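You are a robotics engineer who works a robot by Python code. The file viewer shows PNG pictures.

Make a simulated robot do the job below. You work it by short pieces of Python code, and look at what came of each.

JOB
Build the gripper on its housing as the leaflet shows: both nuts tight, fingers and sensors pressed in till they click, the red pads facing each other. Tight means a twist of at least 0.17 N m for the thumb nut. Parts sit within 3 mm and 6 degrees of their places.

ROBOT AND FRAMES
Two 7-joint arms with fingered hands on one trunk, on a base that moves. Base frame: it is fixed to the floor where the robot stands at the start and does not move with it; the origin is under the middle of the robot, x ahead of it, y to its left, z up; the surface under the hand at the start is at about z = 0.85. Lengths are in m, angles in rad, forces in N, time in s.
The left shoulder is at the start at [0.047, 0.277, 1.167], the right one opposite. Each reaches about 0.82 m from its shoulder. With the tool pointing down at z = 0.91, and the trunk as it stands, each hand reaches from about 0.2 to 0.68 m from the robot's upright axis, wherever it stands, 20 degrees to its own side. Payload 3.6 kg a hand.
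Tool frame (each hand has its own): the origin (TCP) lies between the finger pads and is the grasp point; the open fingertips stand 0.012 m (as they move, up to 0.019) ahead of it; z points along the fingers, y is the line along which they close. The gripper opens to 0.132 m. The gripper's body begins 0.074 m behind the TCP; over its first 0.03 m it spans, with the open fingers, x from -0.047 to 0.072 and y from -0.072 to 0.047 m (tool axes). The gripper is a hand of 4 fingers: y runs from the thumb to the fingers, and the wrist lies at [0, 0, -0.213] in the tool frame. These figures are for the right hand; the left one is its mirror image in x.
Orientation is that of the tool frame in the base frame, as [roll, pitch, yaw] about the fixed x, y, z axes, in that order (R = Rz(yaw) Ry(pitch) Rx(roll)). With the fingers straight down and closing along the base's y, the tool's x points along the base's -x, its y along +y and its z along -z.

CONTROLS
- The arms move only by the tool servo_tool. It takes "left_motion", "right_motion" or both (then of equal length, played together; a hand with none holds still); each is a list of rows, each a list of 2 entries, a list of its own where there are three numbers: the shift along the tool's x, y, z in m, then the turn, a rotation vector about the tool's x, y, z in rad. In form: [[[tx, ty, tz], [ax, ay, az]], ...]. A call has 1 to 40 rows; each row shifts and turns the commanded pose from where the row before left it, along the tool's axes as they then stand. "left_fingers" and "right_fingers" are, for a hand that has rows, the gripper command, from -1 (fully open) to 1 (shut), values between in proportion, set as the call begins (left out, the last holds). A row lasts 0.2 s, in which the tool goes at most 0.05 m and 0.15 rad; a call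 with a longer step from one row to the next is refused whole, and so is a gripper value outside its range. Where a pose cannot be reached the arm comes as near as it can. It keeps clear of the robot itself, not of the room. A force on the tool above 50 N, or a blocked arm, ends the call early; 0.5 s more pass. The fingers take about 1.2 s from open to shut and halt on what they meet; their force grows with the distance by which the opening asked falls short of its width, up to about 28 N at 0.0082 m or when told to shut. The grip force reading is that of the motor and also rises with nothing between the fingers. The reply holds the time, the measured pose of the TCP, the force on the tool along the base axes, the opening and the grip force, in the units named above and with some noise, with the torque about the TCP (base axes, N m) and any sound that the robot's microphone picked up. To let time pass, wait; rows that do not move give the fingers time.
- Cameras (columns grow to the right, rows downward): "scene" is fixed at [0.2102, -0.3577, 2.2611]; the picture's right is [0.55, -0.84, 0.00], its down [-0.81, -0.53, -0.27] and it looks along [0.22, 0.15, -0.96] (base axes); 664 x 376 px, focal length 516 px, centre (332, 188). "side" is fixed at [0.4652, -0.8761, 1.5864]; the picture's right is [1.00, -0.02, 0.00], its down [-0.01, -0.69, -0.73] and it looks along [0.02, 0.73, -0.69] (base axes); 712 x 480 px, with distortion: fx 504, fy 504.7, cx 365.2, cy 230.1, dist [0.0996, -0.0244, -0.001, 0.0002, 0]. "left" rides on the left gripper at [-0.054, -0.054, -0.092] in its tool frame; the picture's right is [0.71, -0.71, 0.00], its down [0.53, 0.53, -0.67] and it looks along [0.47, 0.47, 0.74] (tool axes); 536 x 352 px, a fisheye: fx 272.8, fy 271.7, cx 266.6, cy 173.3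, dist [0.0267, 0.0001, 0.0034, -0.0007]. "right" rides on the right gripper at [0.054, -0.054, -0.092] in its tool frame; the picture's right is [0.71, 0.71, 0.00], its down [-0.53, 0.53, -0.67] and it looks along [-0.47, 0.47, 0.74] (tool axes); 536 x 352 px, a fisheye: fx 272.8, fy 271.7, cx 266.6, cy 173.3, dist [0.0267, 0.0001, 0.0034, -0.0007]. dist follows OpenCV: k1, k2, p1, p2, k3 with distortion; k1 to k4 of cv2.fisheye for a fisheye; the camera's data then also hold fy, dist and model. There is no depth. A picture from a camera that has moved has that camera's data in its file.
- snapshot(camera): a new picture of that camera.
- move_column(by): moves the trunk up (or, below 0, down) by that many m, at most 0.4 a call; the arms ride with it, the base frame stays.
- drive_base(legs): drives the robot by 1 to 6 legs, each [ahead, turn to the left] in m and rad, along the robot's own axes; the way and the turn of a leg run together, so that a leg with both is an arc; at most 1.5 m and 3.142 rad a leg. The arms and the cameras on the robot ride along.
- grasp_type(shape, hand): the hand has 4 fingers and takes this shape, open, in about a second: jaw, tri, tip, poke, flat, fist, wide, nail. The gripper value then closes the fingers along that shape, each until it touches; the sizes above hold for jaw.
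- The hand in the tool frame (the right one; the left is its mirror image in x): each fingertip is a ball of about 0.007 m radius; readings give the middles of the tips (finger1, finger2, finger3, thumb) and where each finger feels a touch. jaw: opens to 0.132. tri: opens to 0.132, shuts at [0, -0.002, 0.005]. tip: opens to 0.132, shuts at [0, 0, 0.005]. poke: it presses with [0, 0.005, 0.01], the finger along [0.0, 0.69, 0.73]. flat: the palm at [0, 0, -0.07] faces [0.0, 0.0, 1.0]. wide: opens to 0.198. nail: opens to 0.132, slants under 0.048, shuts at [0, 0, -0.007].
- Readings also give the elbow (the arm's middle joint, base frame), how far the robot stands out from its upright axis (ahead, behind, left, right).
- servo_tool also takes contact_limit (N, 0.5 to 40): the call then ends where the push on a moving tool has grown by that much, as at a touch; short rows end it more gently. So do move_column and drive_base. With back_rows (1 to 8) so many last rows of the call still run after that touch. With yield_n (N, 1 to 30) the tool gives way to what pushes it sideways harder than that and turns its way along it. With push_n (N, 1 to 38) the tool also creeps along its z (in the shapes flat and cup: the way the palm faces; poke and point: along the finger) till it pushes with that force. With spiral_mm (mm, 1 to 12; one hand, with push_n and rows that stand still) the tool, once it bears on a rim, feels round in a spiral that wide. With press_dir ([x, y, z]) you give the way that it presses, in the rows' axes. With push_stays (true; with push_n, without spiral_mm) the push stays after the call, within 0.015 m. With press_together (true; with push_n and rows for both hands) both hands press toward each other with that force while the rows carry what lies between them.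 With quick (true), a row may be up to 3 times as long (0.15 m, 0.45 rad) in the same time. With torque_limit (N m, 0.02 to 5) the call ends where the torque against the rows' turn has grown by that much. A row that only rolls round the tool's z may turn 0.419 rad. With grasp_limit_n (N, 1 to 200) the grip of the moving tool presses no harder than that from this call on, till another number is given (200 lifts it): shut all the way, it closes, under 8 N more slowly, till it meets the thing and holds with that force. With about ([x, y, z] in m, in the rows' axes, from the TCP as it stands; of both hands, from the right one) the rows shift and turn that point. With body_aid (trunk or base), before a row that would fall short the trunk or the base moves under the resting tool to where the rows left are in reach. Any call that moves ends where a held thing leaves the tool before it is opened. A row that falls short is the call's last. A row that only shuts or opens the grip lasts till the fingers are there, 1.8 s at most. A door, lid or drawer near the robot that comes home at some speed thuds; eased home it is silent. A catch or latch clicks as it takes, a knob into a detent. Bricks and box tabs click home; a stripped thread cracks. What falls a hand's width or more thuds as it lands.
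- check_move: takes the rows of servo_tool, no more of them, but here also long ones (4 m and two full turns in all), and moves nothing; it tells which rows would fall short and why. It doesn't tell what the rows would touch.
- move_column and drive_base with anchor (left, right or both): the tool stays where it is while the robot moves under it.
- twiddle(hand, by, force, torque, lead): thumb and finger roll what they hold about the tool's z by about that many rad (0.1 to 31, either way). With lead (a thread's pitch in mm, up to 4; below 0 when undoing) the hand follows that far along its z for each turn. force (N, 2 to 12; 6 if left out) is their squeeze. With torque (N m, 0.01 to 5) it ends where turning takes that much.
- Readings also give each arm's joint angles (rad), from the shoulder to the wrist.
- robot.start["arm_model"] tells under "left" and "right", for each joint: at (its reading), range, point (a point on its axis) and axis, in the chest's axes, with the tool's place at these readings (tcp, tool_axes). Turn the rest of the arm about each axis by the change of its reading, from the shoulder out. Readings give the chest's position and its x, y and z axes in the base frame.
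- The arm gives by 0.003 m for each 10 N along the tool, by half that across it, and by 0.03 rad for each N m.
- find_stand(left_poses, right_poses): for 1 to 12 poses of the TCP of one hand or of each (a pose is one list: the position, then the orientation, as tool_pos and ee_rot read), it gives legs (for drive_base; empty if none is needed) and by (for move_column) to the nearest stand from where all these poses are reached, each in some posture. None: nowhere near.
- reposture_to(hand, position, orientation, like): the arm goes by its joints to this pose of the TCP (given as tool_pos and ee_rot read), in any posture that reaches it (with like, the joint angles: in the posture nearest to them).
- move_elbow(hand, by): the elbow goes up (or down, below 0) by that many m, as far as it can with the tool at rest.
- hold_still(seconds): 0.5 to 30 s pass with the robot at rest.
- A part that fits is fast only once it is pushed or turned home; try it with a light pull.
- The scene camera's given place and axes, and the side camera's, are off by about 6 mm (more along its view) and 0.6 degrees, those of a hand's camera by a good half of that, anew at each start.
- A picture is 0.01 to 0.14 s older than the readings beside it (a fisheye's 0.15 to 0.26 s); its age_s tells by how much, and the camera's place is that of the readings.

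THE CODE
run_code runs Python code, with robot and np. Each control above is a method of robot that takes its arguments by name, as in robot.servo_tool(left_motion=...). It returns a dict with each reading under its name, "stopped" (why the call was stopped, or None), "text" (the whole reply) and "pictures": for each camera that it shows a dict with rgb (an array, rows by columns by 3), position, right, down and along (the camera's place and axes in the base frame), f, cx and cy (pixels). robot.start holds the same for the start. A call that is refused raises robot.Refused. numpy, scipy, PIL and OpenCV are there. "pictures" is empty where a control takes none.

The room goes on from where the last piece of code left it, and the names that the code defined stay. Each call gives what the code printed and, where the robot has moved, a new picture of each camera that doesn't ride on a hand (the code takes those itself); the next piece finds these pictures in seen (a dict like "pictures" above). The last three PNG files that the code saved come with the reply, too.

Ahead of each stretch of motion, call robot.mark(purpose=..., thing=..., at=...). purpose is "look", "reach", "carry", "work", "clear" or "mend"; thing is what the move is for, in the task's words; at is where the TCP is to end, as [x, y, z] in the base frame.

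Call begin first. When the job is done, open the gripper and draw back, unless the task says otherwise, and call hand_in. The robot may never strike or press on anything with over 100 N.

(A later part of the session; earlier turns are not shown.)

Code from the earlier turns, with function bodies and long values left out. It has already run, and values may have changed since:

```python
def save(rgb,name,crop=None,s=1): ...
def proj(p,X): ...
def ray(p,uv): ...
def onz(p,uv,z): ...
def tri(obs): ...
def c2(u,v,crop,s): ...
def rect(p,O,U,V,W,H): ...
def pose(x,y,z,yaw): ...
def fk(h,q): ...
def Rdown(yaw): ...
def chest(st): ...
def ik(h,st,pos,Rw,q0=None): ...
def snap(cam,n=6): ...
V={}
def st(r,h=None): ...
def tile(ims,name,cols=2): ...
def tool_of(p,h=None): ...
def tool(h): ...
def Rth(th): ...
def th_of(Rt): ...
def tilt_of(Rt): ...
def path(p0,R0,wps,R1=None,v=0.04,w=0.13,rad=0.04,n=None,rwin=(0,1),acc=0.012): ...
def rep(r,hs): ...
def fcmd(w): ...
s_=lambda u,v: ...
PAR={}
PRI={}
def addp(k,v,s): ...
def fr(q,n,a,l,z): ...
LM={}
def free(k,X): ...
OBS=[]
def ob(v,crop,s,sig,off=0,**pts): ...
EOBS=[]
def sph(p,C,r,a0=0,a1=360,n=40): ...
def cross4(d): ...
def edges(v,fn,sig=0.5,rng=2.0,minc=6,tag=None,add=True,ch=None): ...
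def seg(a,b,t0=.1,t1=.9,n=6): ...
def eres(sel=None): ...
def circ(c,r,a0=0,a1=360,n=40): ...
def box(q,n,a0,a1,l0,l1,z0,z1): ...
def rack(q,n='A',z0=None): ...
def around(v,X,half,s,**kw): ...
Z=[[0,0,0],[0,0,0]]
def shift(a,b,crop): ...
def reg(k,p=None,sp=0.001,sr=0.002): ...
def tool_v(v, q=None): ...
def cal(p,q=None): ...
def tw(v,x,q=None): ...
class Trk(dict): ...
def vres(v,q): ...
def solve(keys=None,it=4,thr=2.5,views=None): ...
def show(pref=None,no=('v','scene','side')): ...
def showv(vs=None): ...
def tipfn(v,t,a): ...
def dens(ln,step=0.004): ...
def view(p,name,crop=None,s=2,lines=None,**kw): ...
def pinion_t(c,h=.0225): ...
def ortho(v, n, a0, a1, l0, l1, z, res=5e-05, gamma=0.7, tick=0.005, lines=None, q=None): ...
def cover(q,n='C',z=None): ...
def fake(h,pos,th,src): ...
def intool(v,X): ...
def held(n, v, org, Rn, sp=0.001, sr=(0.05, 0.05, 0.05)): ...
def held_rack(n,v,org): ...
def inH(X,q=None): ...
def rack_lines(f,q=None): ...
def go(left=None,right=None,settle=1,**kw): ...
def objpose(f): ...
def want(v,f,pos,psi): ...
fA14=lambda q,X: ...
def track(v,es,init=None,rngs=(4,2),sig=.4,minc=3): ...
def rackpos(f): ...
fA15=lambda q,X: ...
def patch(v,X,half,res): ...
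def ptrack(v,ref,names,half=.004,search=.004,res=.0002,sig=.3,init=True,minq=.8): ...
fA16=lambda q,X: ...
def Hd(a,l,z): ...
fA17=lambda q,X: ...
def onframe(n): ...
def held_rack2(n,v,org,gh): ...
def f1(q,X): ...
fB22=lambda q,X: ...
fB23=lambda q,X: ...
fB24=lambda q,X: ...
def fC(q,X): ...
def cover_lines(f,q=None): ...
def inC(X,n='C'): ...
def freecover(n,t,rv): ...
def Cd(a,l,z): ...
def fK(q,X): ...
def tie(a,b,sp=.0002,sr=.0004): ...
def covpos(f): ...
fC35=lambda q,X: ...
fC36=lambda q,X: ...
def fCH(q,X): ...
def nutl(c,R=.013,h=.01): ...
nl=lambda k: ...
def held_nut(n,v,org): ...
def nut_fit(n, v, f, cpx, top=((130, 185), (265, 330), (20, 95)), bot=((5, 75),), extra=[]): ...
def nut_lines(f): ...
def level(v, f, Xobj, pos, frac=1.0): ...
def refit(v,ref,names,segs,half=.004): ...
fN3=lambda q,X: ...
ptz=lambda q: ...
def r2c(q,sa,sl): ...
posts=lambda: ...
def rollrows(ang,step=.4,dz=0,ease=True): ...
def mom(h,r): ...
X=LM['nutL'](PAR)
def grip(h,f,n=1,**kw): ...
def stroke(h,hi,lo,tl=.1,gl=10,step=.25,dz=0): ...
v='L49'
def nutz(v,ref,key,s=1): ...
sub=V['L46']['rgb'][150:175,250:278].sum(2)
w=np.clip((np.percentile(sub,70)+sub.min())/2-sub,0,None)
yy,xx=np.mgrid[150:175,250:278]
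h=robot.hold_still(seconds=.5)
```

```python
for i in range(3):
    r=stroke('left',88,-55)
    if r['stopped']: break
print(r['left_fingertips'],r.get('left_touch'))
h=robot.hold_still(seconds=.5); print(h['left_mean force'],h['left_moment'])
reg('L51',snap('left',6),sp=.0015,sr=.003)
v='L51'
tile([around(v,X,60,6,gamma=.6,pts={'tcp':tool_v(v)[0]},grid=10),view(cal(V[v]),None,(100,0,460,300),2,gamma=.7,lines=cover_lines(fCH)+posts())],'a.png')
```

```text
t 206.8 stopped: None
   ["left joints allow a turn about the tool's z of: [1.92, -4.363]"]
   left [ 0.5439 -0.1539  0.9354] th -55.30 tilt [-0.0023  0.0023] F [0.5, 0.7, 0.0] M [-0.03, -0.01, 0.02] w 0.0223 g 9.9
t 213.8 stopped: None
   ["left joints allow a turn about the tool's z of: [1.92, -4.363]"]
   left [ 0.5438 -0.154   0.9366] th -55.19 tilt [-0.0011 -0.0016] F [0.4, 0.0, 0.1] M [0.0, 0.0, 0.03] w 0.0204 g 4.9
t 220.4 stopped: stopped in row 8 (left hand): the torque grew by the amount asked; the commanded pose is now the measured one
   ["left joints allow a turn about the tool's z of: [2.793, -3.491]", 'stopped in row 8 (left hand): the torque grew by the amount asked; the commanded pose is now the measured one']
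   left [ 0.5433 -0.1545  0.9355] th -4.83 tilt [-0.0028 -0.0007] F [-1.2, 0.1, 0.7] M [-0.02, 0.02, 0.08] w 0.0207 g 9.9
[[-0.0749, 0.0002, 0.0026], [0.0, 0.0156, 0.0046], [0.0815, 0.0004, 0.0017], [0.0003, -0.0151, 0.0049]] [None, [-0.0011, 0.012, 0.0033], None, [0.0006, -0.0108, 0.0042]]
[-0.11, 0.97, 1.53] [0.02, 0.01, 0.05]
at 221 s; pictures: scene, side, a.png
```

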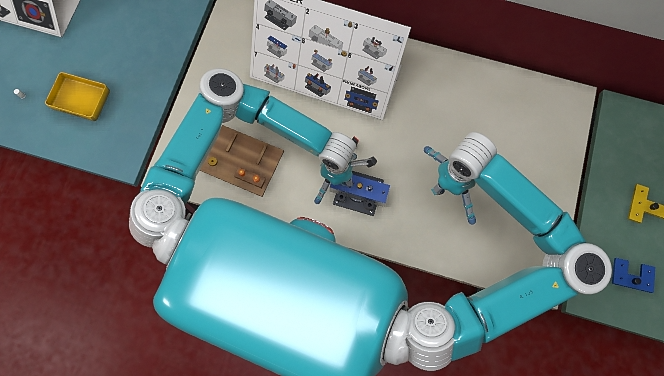

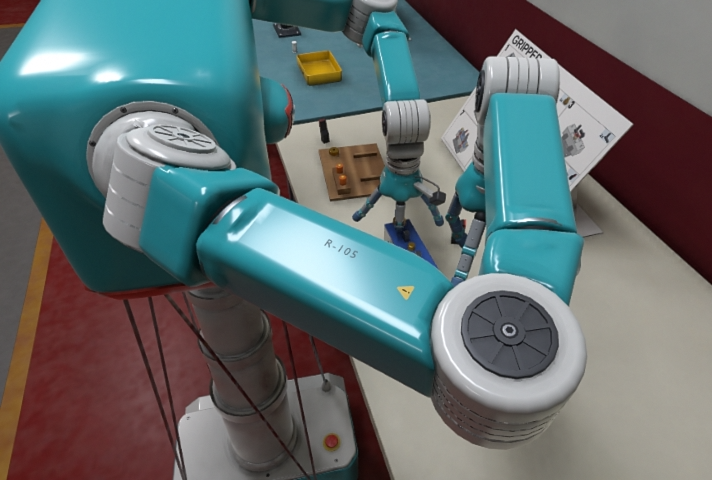

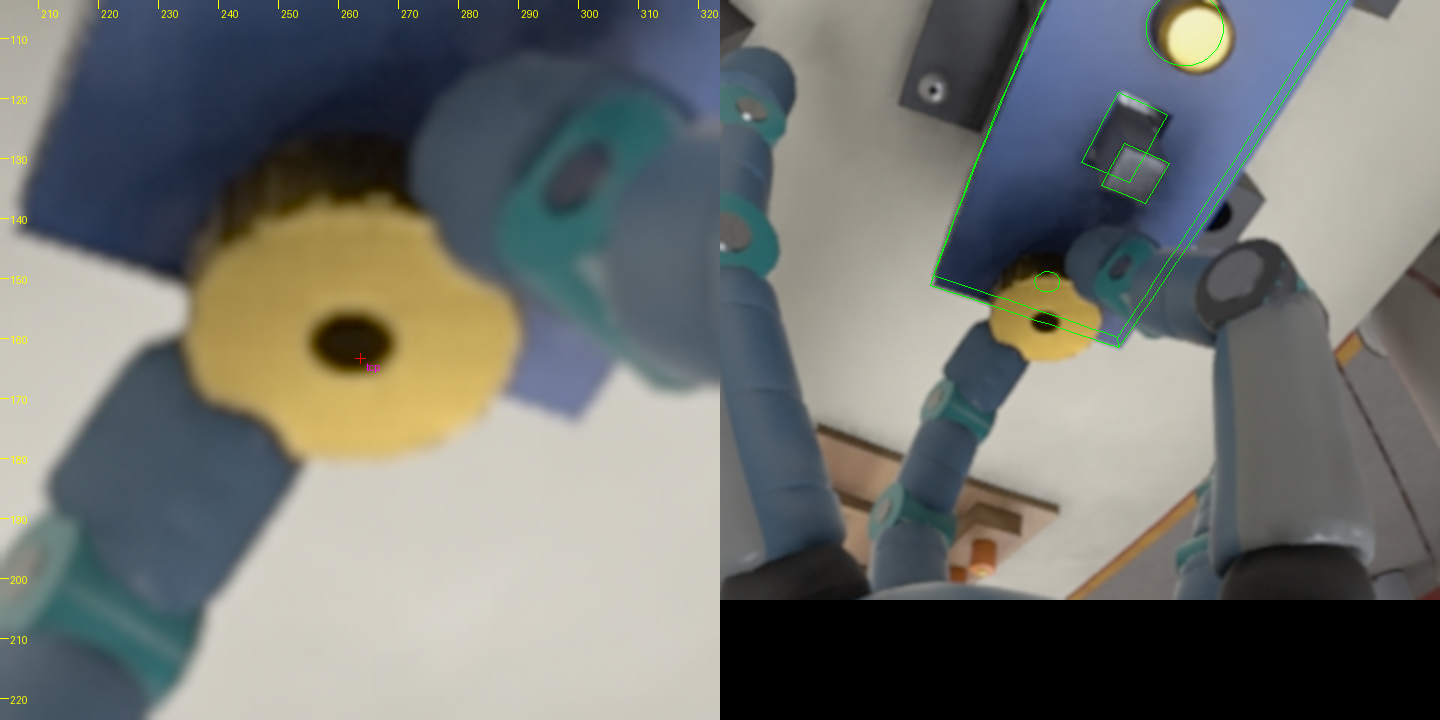

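```python
r=robot.servo_tool(left_motion=[[[0,0,.0007],[0,0,0]],Z,Z],left_fingers=fcmd(.015),grasp_limit_n=17); rep(r,['left']); print(r['left_fingertips'],r.get('left_touch'))
m0=r['left_moment'][2]
r=robot.servo_tool(left_motion=[[[0,0,0],[0,0,.04]]]*20,torque_limit=.18); rep(r,['left']); print(r['left_fingertips'],r.get('left_touch'))
for i in range(3):
    s=robot.snapshot(camera='left'); print({k:s[k] for k in s if k in('left_moment','clock')})
h=robot.hold_still(seconds=.5); print(h['left_mean force'],h['left_moment'])
reg('L52',snap('left',6),sp=.0015,sr=.003)
v='L52'
tile([around(v,X,60,6,gamma=.6,pts={'tcp':tool_v(v)[0]},grid=10),view(cal(V[v]),None,(100,0,460,300),2,gamma=.7,lines=cover_lines(fCH)+posts())],'a.png')
```

```text
t 222.1 stopped: None
   ["left joints allow a turn about the tool's z of: [2.793, -3.491]"]
   left [ 0.5443 -0.1538  0.9341] th -4.78 tilt [-0.0025 -0.0002] F [-0.5, 1.4, 1.6] M [0.02, -0.01, 0.07] w 0.0219 g 17.1
[[-0.0758, 0.0003, 0.0029], [0.0, 0.0155, 0.005], [0.0804, -0.0003, 0.0018], [0.0002, -0.0151, 0.0049]] [None, [-0.0013, 0.0124, 0.0043], None, [0.001, -0.011, 0.0044]]
t 230.2 stopped: stopped in row 20 (left hand): the torque grew by the amount asked; the commanded pose is now the measured one
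   ["left joints allow a turn about the tool's z of: [2.094, -4.363]", 'stopped in row 20 (left hand): the torque grew by the amount asked; the commanded pose is now the measured one']
   left [ 0.539  -0.1488  0.9326] th -47.79 tilt [-0.0124  0.0067] F [-4.0, 5.0, 2.8] M [-0.01, 0.0, 0.09] w 0.0218 g 17.4
[[-0.0744, 0.0, 0.0037], [0.0006, 0.0127, 0.0033], [0.0751, 0.0001, 0.0044], [-0.0001, -0.0144, 0.0041]] [None, [-0.0021, 0.01, 0.0028], None, [-0.0008, -0.0113, 0.0043]]
{}
{}
{}
[-4.0, 5.19, 1.7] [0.0, 0.03, 0.11]
at 231 s; pictures: scene, side, a.png
```

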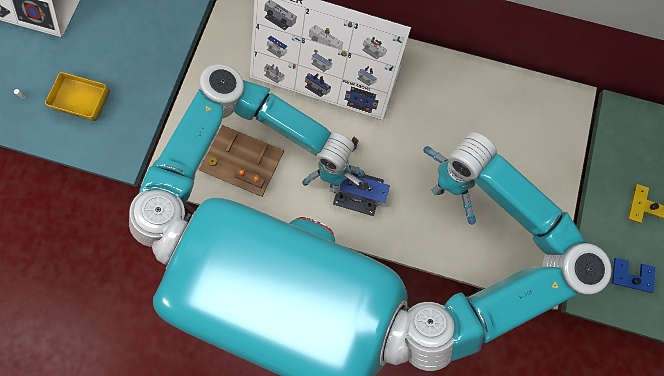

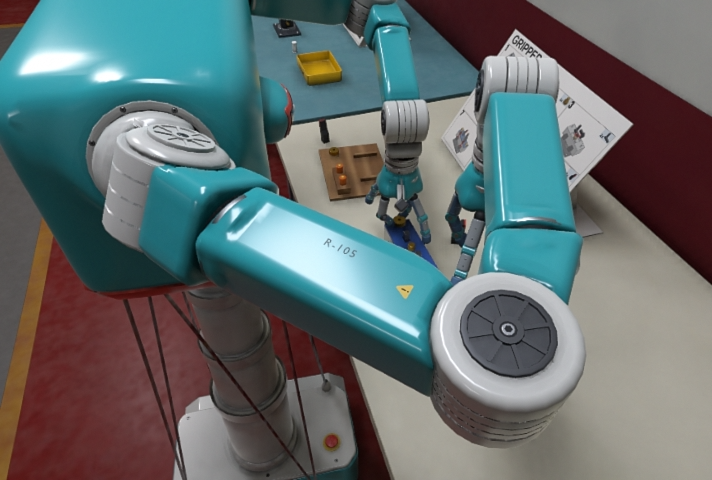

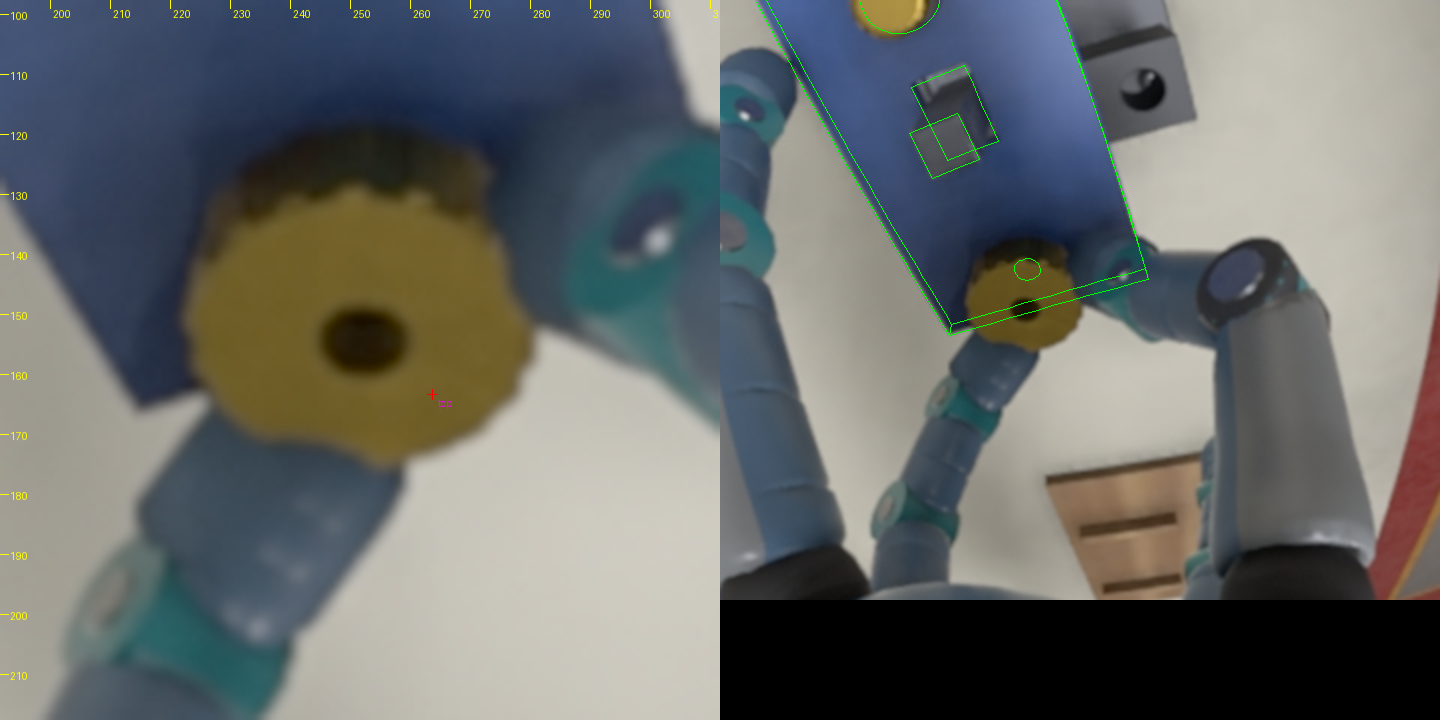

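```python
Xn=LM['nutL'](PAR).copy()
robot.mark(purpose='mend',thing='first thumb nut',at=[float(Xn[0]),float(Xn[1]),.962])
grip('left',fcmd(.034),1)
r=go(left=dict(wps=[[Xn[0]-.002,Xn[1]+.002,.945],[Xn[0],Xn[1],.962]],R=Rth(np.radians(-28)),v=.012,rwin=(.3,1)),settle=0)
r=robot.grasp_type(shape='jaw',hand='left'); rep(r,['left'])
r=grip('left',fcmd(.034),2)
reg('L53',snap('left',6),sp=.0015,sr=.003)
v='L53'
view(cal(V[v]),'a.png',None,2.5,gamma=.7,lines=cover_lines(fCH)+posts()+[circ(Xn-[0,0,.002],.012)])
```

```text
t 233.3 stopped: None
   ["left joints allow a turn about the tool's z of: [2.094, -4.363]"]
   left [ 0.5391 -0.1492  0.9325] th -47.91 tilt [-0.0143  0.0056] F [-0.2, 1.4, 2.4] M [-0.04, 0.07, -0.03] w 0.0352 g 0.0
   tips [[-0.0943, 0.0001, -0.0085], [0.0002, 0.0238, 0.0045], [0.0955, -0.0005, -0.0093], [0.0004, -0.0242, 0.0048]] {'left_touch': [None, None, None, [-0.0026, -0.0248, 0.0133]]}
t 234.8 stopped: None
   ["left joints allow a turn about the tool's z of: [2.443, -3.84]"]
   left [ 0.5466 -0.1573  0.9601] th -27.98 tilt [ 0.001  -0.0037] F [-0.8, 0.5, -0.8] M [-0.01, -0.02, -0.02] w 0.0341 g 0.2
t 235.7 stopped: None
   left [ 0.5463 -0.1574  0.9598] th -28.11 tilt [ 0.0008 -0.0034] F [0.2, 0.4, -1.0] M [-0.03, 0.04, -0.01] w 0.125 g 0.1
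t 238.0 stopped: None
   ["left joints allow a turn about the tool's z of: [2.443, -3.84]"]
   left [ 0.5464 -0.1573  0.9598] th -28.10 tilt [ 0.0009 -0.0034] F [0.1, 0.5, -0.1] M [0.03, 0.04, 0.02] w 0.0331 g 0.1
   tips [[-0.0215, -0.0005, 0.004], [0.0005, 0.0198, 0.0053], [0.0212, -0.0002, 0.0039], [0.0002, -0.0231, 0.005]] {}
at 238 s; pictures: scene, side, a.png
```

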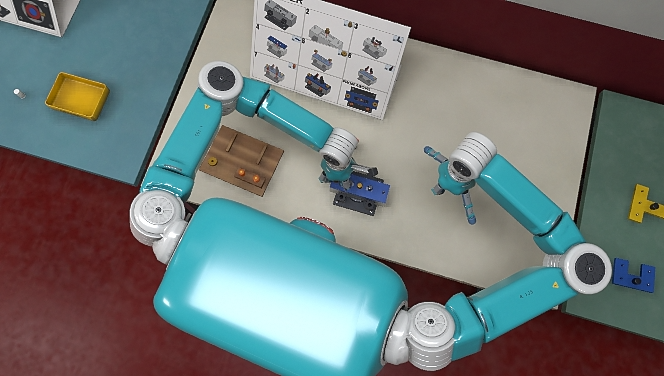

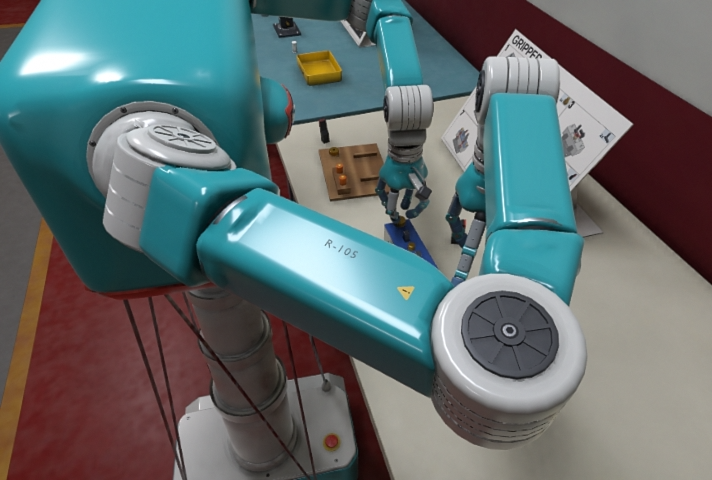

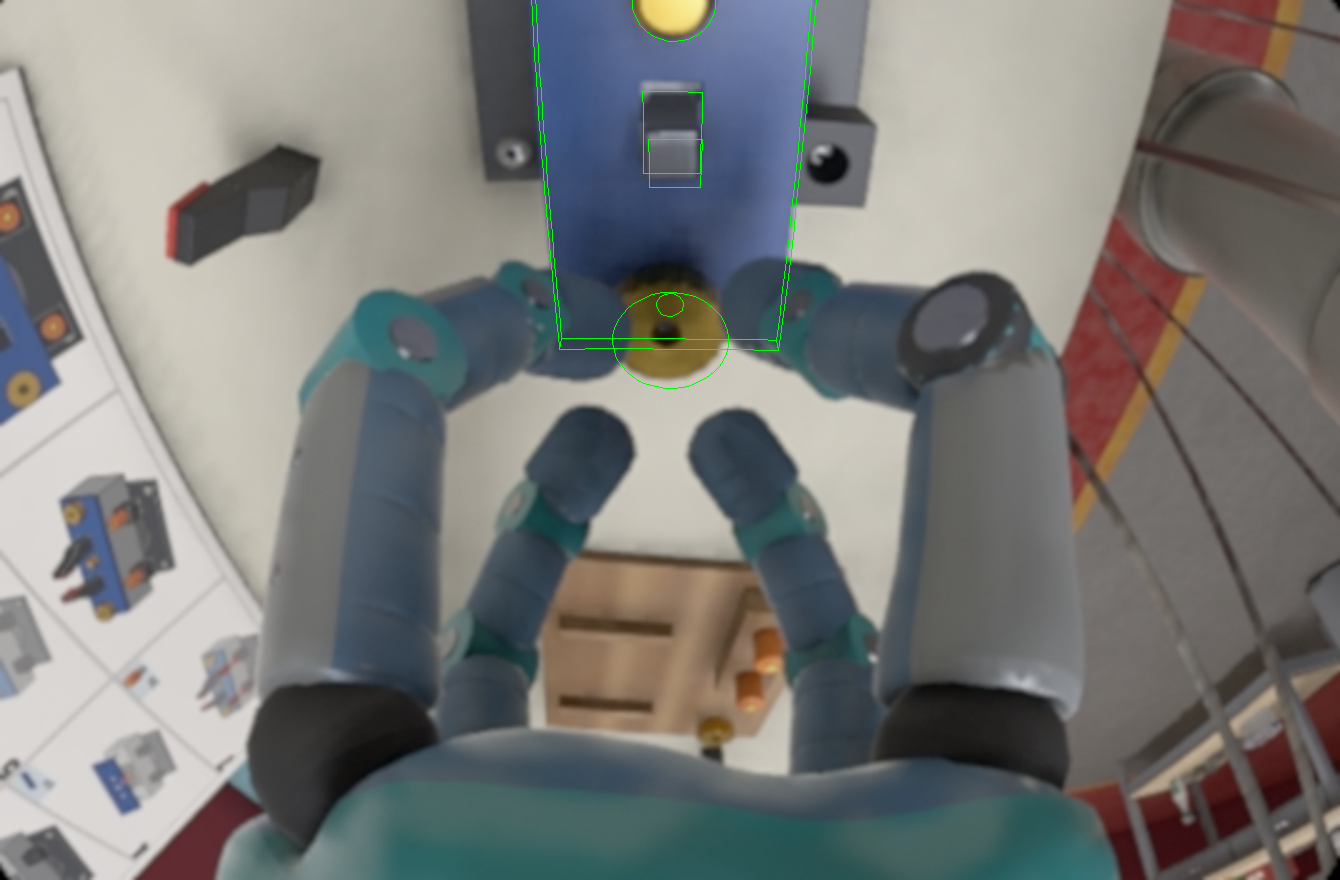

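```python
v='L53'
tile([view(cal(V[v]),None,(185,0,365,165),5,gamma=.7,grid=10)],'a.png',1)
ptrack(v,'L46',['sockL','sLo','sLi','r2p1','r2p2','r2p3','r2p4','XwL1','XwL2','XwL3','XwL4'],half=.004,search=.005)
print(LM['boltFL'](PAR))
```

```text
outlier L53 sockL [1.4 2.7]
  outlier L53 sLi [1.2 0.2]
  outlier L53 XwL2 [-9.4 -1.5]
rms 11.89
  outlier L53 sockL [0.3 1.9]
  outlier L53 sLo [-1.1 -0. ]
rms 3.32
['sockL 0.82 (1.5,-1.3)', 'sLo 0.99 (-0.2,-0.2)', 'sLi 0.91 (0.8,0.0)', 'r2p1 lost 0.77', 'r2p2 lost 0.66', 'r2p3 lost 0.76', 'r2p4 lost 0.74', 'XwL1 lost 0.44', 'XwL2 lost 0.94', 'XwL3 lost 0.65', 'XwL4 lost 0.75']
L53 [-1.9  0.6  1.6 -0.1  0.4 -0.9]
[ 0.5916 -0.155   0.8549]
at 238 s; pictures: a.png
```

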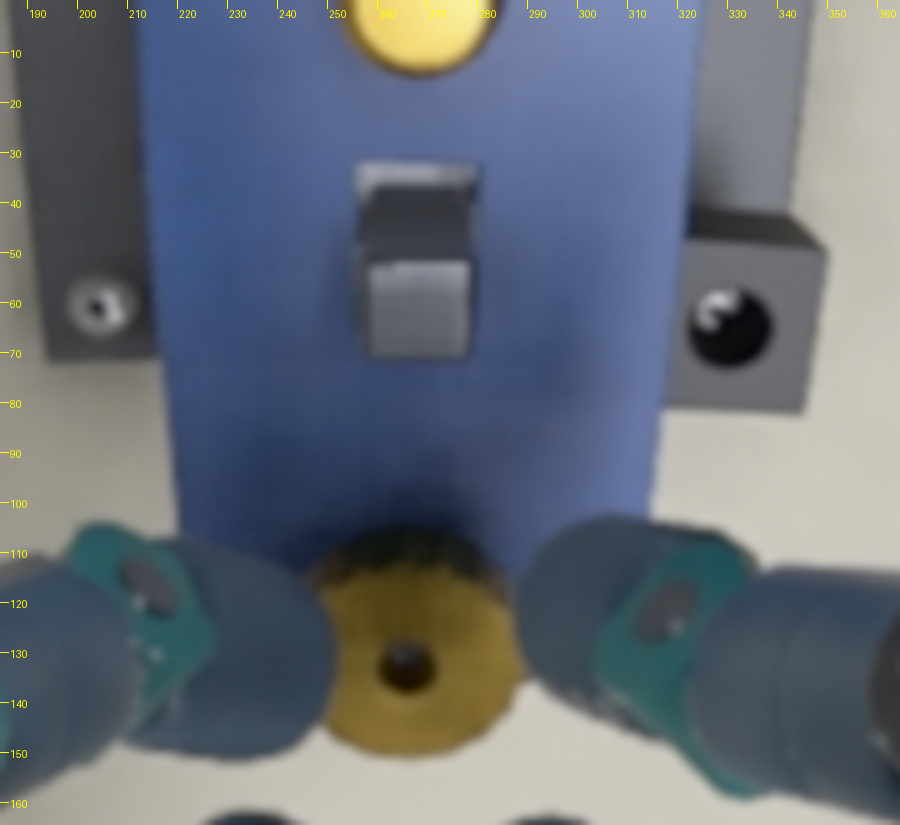

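```python
v='L53'; OBS[:]=[o for o in OBS if o[0]!=v]
addp('nLz',.934,.001)
OBS[:]=[o for o in OBS if not(o[1]=='nutL')]
ob(v,(185,0),5,.4,sockL=(731,327),sLo=(804,414),sLi=(827,253),r2p3=(368,263),r2p4=(472,261),r2p1=(469,357),r2p2=(368,358),nutL=(408,669),b2=(45,364))
solve(keys=[k for k in PAR if k.startswith((f'v{v}_','nL'))],views=[v]); showv([v]); show('nL')
print(inH(tool_v(v)[0]))
```

```text
rms 0.78
L53 [-1.   0.8  1.6 -1.7  2.2  3.3]
nLz 933.6±0.6; nLa 0.1±0.2; nLl -0.0±0.3
[0.0014 0.0634 0.9614]
at 238 s; pictures: none, as the robot has not moved
```

```python
Xn=fr(PAR,'H',0,PAR['ds'],.9355)
robot.mark(purpose='work',thing='first thumb nut',at=[float(x) for x in Xn])
r=go(left=dict(wps=[Xn+[0,0,.012],Xn],R=Rth(np.radians(-28)),view='L53',v=.006,rad=.005),settle=2,contact_limit=3)
reg('L54',snap('left',6),sp=.0015,sr=.003)
v='L54'
tile([around(v,Xn,60,6,gamma=.6,pts={'tcp':tool_v(v)[0]},grid=10)],'a.png',1); print(r['left_fingertips'],r.get('left_touch'))
```

```text
t 240.0 stopped: None
   ["left joints allow a turn about the tool's z of: [2.443, -4.014]"]
   left [ 0.5432 -0.1535  0.9354] th -28.15 tilt [0.0044 0.0049] F [-0.7, 0.1, -0.1] M [-0.01, 0.03, 0.0] w 0.0331 g 0.1
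[[-0.0239, 0.0003, 0.0048], [0.0006, 0.0239, 0.0044], [0.0235, -0.0002, 0.0049], [-0.0007, -0.0234, 0.0057]] None
at 240 s; pictures: scene, side, a.png
```

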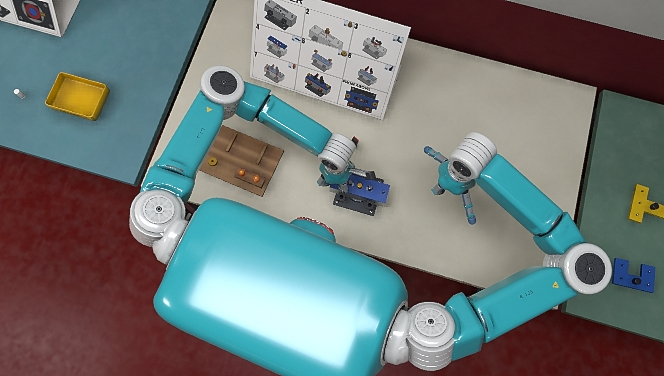

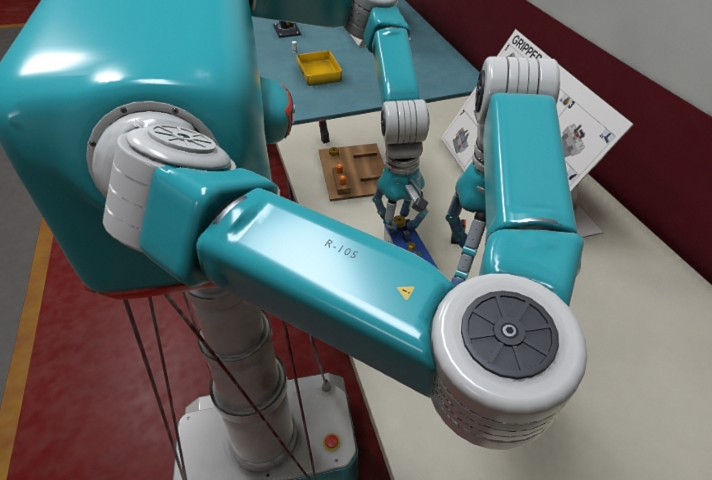

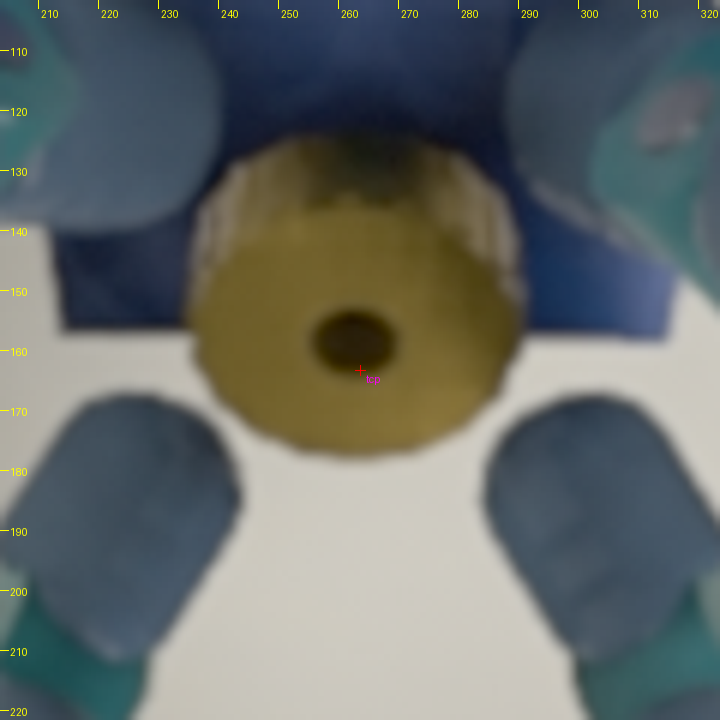

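```python
p0,R0=tool('left')
r=robot.servo_tool(left_motion=[[(R0.T@Hd(0,-.0006,-.001)).tolist(),[0,0,0]]]+[Z]*4,left_fingers=fcmd(.016),grasp_limit_n=16); rep(r,['left']); print(r['left_fingertips'],r.get('left_touch'))
r=robot.servo_tool(left_motion=[[[0,0,0],[0,0,.05]]]*16,torque_limit=.25); rep(r,['left']); print(r['left_fingertips'],r.get('left_touch'))
reg('L55',snap('left',6),sp=.0015,sr=.003)
v='L55'
tile([around(v,Xn,60,6,gamma=.6,pts={'tcp':tool_v(v)[0]},grid=10)],'a.png',1)
```

```text
t 242.1 stopped: None
   ["left joints allow a turn about the tool's z of: [2.443, -4.014]"]
   left [ 0.5426 -0.1534  0.9341] th -28.11 tilt [0.004  0.0037] F [-1.4, -1.4, -2.8] M [-0.04, 0.04, 0.05] w 0.022 g 15.9
[[-0.0179, 0.0002, 0.0052], [-0.0007, 0.0169, 0.0035], [0.0151, -0.0005, 0.0034], [-0.0002, -0.0162, 0.0039]] [[-0.0134, 0.0001, 0.0029], [-0.0005, 0.0118, 0.0037], [0.0109, 0.0007, 0.0034], [0.0003, -0.0123, 0.0039]]
t 246.6 stopped: stopped in row 12 (left hand): the torque grew by the amount asked; the commanded pose is now the measured one
   ["left joints allow a turn about the tool's z of: [1.92, -4.538]", 'stopped in row 12 (left hand): the torque grew by the amount asked; the commanded pose is now the measured one']
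   left [ 0.5435 -0.1549  0.934 ] th -59.82 tilt [0.0034 0.0038] F [-1.5, 1.6, -0.2] M [0.02, -0.01, 0.28] w 0.0217 g 16.0
[[-0.0147, 0.0006, 0.0039], [0.0001, 0.0151, 0.0037], [0.0151, -0.0005, 0.0034], [0.0003, -0.0141, 0.0044]] [[-0.0113, -0.0004, 0.0037], [0.0003, 0.011, 0.004], [0.0107, -0.0004, 0.004], [-0.0001, -0.0109, 0.004]]
at 247 s; pictures: scene, side, a.png
```

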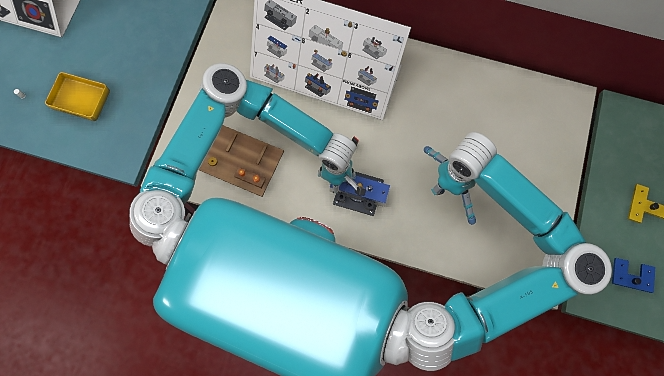

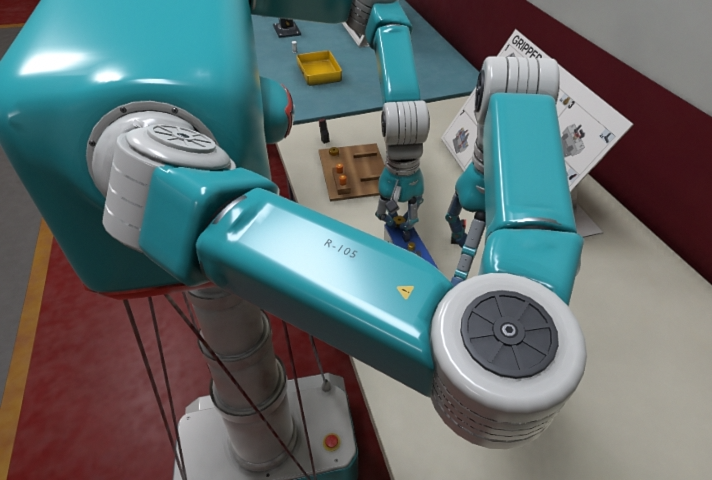

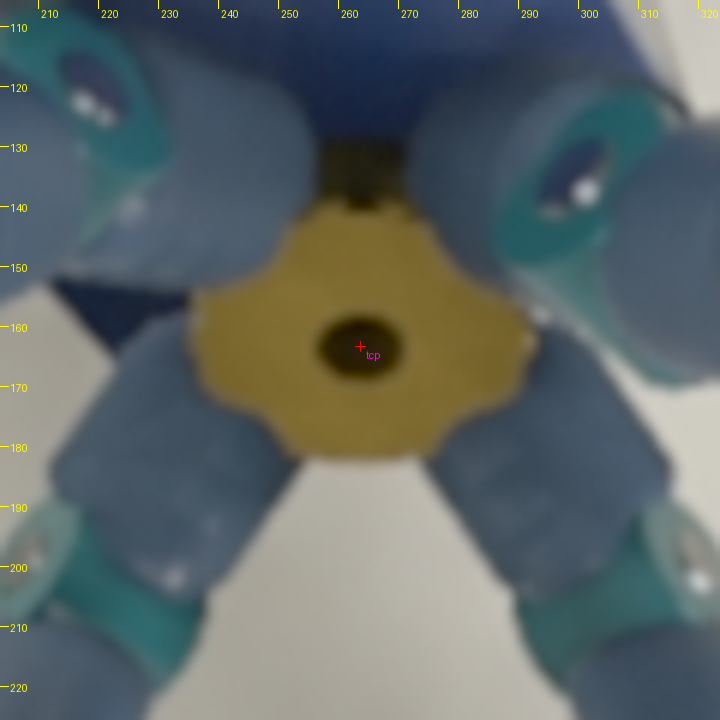

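```python
n1=LM['n1'](PAR); p0,_=tool('left'); pr,Rr=tool('right')
robot.mark(purpose='clear',thing='first thumb nut',at=[float(p0[0]),float(p0[1]),.965])
grip('left',fcmd(.037),1)
tr=fr(PAR,'H',0.002,-.305,1.10)
L=dict(wps=[[p0[0],p0[1],.972],[.47,.0,.965],[n1[0],n1[1],.925],[n1[0],n1[1],.897]],R=Rth(np.radians(32)),v=.04,rad=.03,rwin=(.08,.85))
Rr_=dict(wps=[tr],R=Rth(np.radians(62)))
print(go(left=L,right=Rr_,check=True))
robot.mark(purpose='reach',thing='second thumb nut',at=[float(n1[0]),float(n1[1]),.897])
r=go(left=L,right=Rr_,settle=3)
reg('L56',snap('left',6),sp=.0015,sr=.003); reg('R56',snap('right',6),sp=.0015,sr=.003)
v='L56'
view(cal(V[v]),'a.png',None,2.5,gamma=.7,lines=[circ(n1,.012)],grid=20)
view(cal(V['R56']),'b.png',None,2.5,gamma=.7,lines=cover_lines(fCH)+posts())
```

```text
t 247.8 stopped: None
   ["left joints allow a turn about the tool's z of: [1.92, -4.538]"]
   left [ 0.5426 -0.1546  0.9334] th -60.17 tilt [0.0035 0.0014] F [0.5, 2.0, 1.0] M [-0.08, 0.0, -0.01] w 0.0373 g 0.0
   tips [[-0.0251, 0.0001, 0.0047], [0.0, 0.0248, 0.0051], [0.0251, 0.0001, 0.0055], [0.0002, -0.0258, 0.0045]] {'left_touch': [[-0.04, -0.0048, -0.0017], None, None, None]}
every row is in reach
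left fingertips at the last pose, as now bent (base frame): [[0.431, 0.189, 0.892], [0.396, 0.197, 0.891], [0.388, 0.163, 0.891], [0.422, 0.154, 0.892]]
right fingertips at the last pose, as now bent (base frame): [[0.607, -0.594, 1.107], [0.638, -0.503, 1.093], [0.697, -0.426, 1.108], [0.666, -0.518, 1.094]]
t 253.8 stopped: None
   ["left joints allow a turn about the tool's z of: [3.142, -3.142]", "right joints allow a turn about the tool's z of: [4.538, -1.396]"]
   left [0.4086 0.1764 0.8979] th 31.78 tilt [ 0.0009 -0.0025] F [-1.2, 0.4, 1.1] M [-0.02, 0.0, -0.02] w 0.0364 g 0.2
   right [ 0.6514 -0.511   1.1006] th 61.92 tilt [0.0011 0.002 ] F [0.7, 0.3, 0.1] M [0.01, 0.02, 0.0] w 0.0183 g 0.0
at 254 s; pictures: scene, side, a.png, b.png
```

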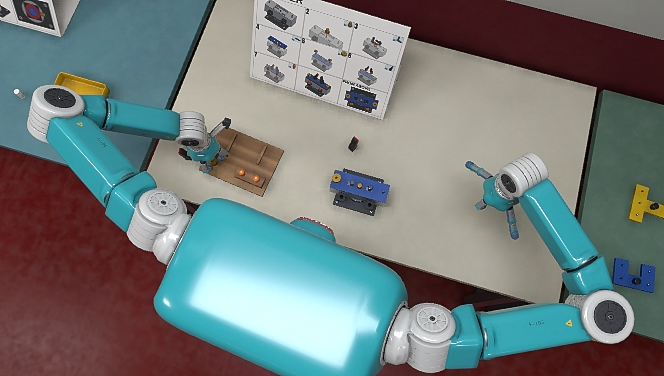

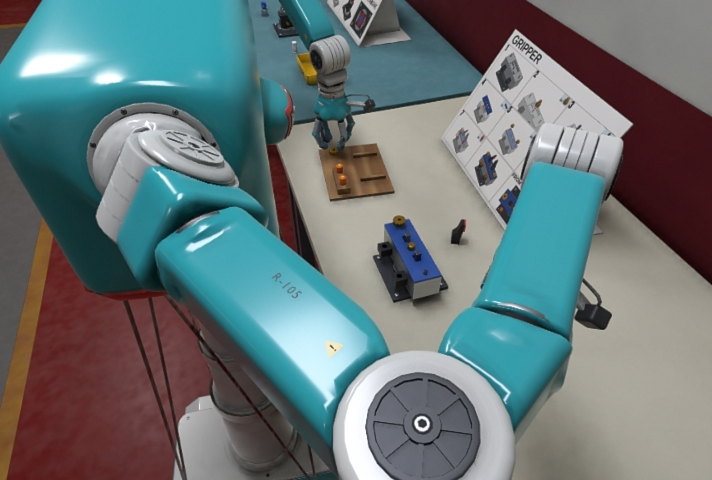

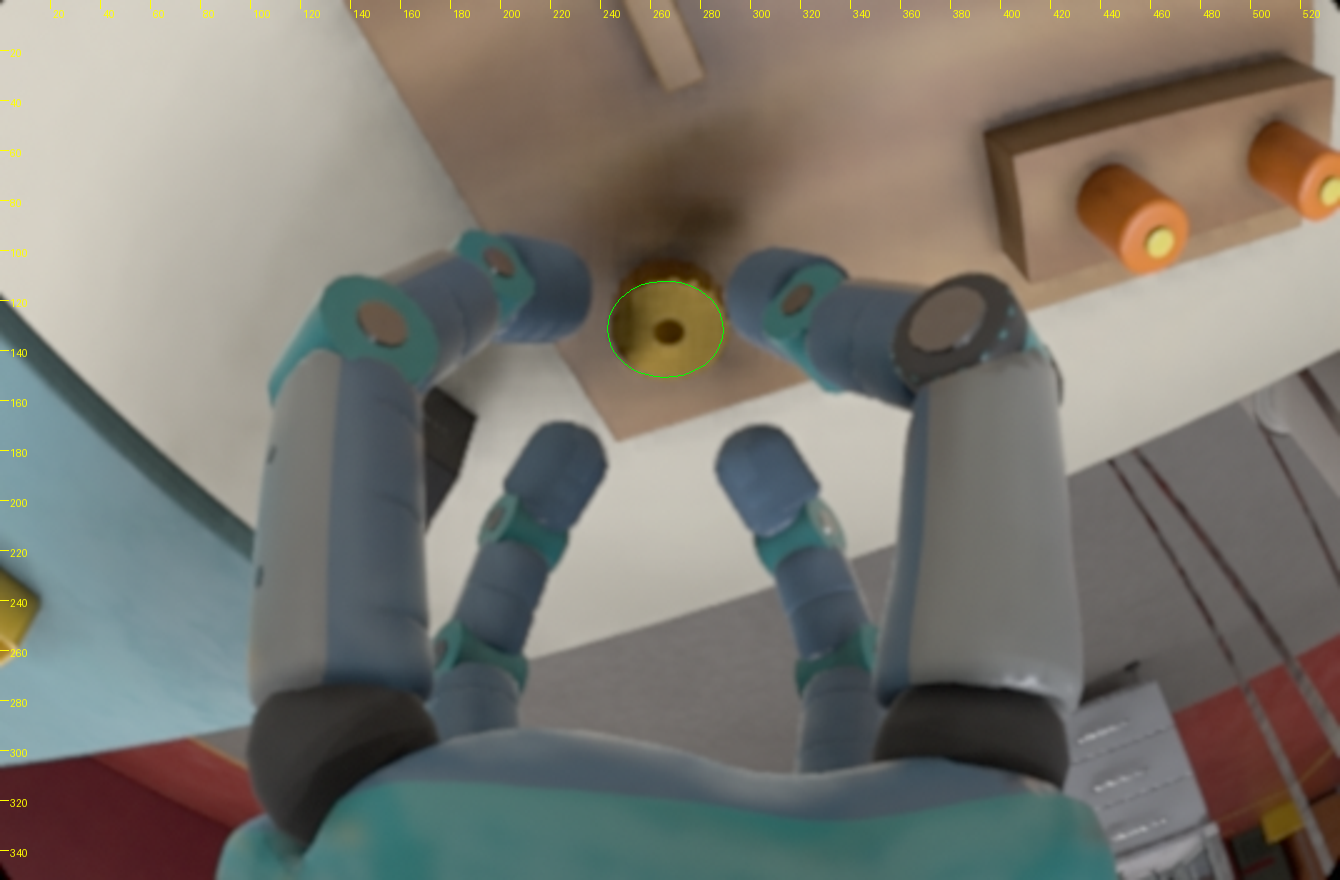

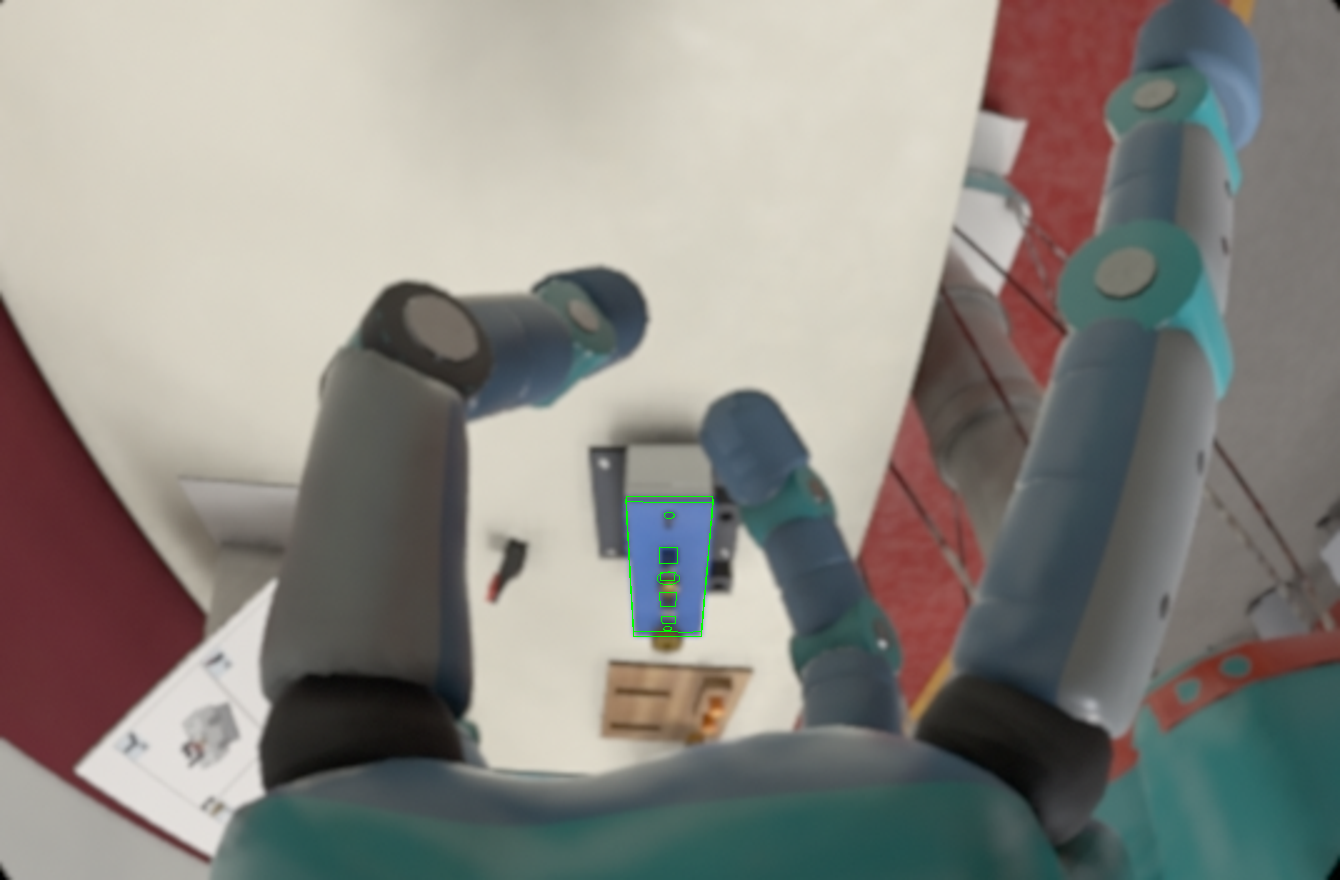

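```python
v='L56'; uv=np.array(c2(669,332,(0,0),2.5)); Xp=onz(cal(V[v]),uv,.8700); print(uv,Xp,n1)
Xp=np.ravel(Xp).copy(); Xp[2]=.8703
robot.mark(purpose='reach',thing='second thumb nut',at=[float(x) for x in Xp])
r=go(left=dict(wps=[Xp+[0,0,.013],Xp],R=Rth(np.radians(32)),view=v,v=.007,rad=.005,f=fcmd(.034)),settle=2,contact_limit=3)
reg('L57',snap('left',6),sp=.0015,sr=.003)
v='L57'
tile([around(v,tool_v(v)[0],60,6,gamma=.6,pts={'tcp':tool_v(v)[0]},grid=10)],'a.png',1); print(r['left_fingertips'],r.get('left_touch'))
```

```text
[267.3 132.5] [0.406  0.1752 0.87  ] [0.4065 0.1759 0.8703]
t 255.8 stopped: stopped in row 6 (left hand): the force on the tool changed by as much as was asked; the commanded pose now lies on the row's line, as far along as the tool got
   ["left joints allow a turn about the tool's z of: [3.316, -3.142]", "stopped in row 6 (left hand): the force on the tool changed by as much as was asked; the commanded pose now lies on the row's line, as far along as the tool got"]
   left [0.4053 0.1762 0.872 ] th 32.04 tilt [0.0009 0.0079] F [-0.1, 0.9, 2.1] M [-0.01, 0.04, -0.01] w 0.0333 g 0.1
[[-0.0234, 0.0003, 0.0044], [0.0002, 0.0235, 0.0052], [0.0237, -0.0002, 0.0053], [-0.0001, -0.0236, 0.0051]] [None, [0.0015, 0.0234, 0.0129], [0.0229, -0.0015, 0.0131], [0.0012, -0.0256, 0.0127]]
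at 256 s; pictures: scene, side, a.png
```

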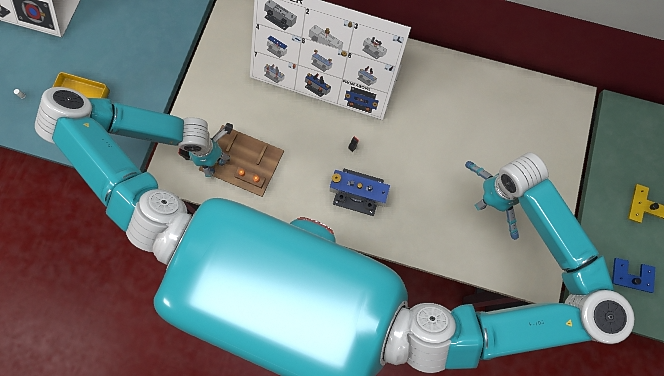

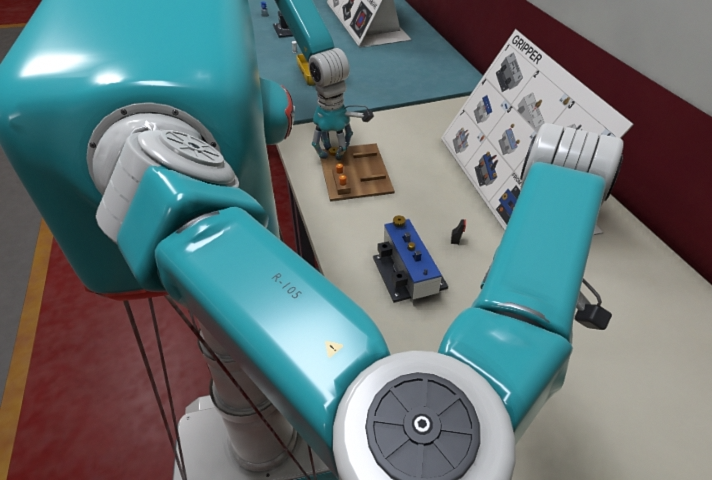

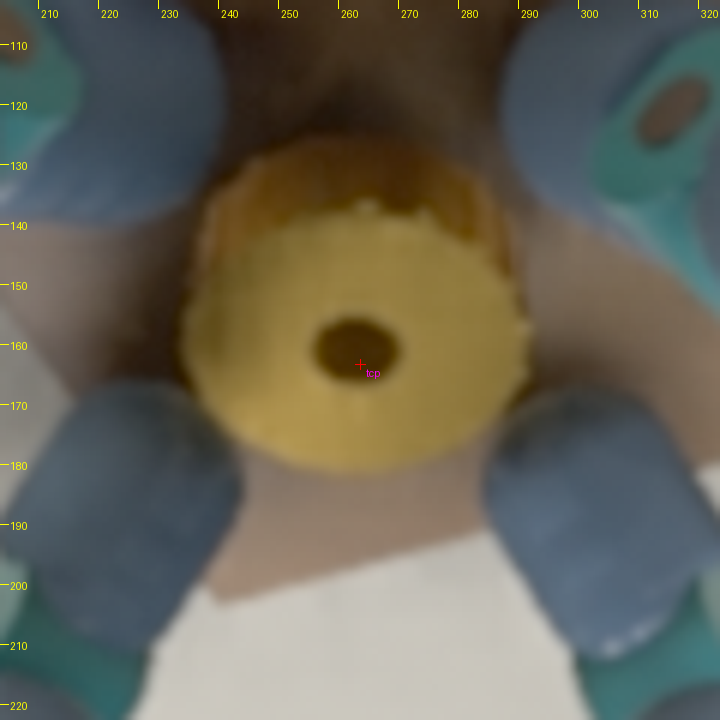

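```python
r=robot.servo_tool(left_motion=[[[0,0,-.0008],[0,0,0]]]+[Z]*5,left_fingers=fcmd(.018),grasp_limit_n=9); rep(r,['left']); print(r['left_fingertips'],r.get('left_touch'))
reg('L58',snap('left',6),sp=.0015,sr=.003)
v='L58'
tile([around(v,tool_v(v)[0],60,6,gamma=.6,pts={'tcp':tool_v(v)[0]},grid=10)],'a.png',1)
```

```text
t 257.5 stopped: None
   ["left joints allow a turn about the tool's z of: [3.316, -3.142]"]
   left [0.4056 0.1754 0.8721] th 32.07 tilt [-0.      0.0054] F [0.6, 0.5, -0.6] M [-0.02, -0.02, 0.0] w 0.0214 g 7.9
[[-0.016, 0.0005, 0.0043], [-0.0005, 0.0146, 0.0038], [0.0151, 0.0002, 0.0034], [0.0009, -0.0158, 0.0052]] [[-0.0102, 0.0006, 0.0046], [-0.0001, 0.0108, 0.004], [0.0107, 0.0003, 0.0037], [0.0004, -0.0115, 0.0052]]
at 258 s; pictures: scene, side, a.png
```

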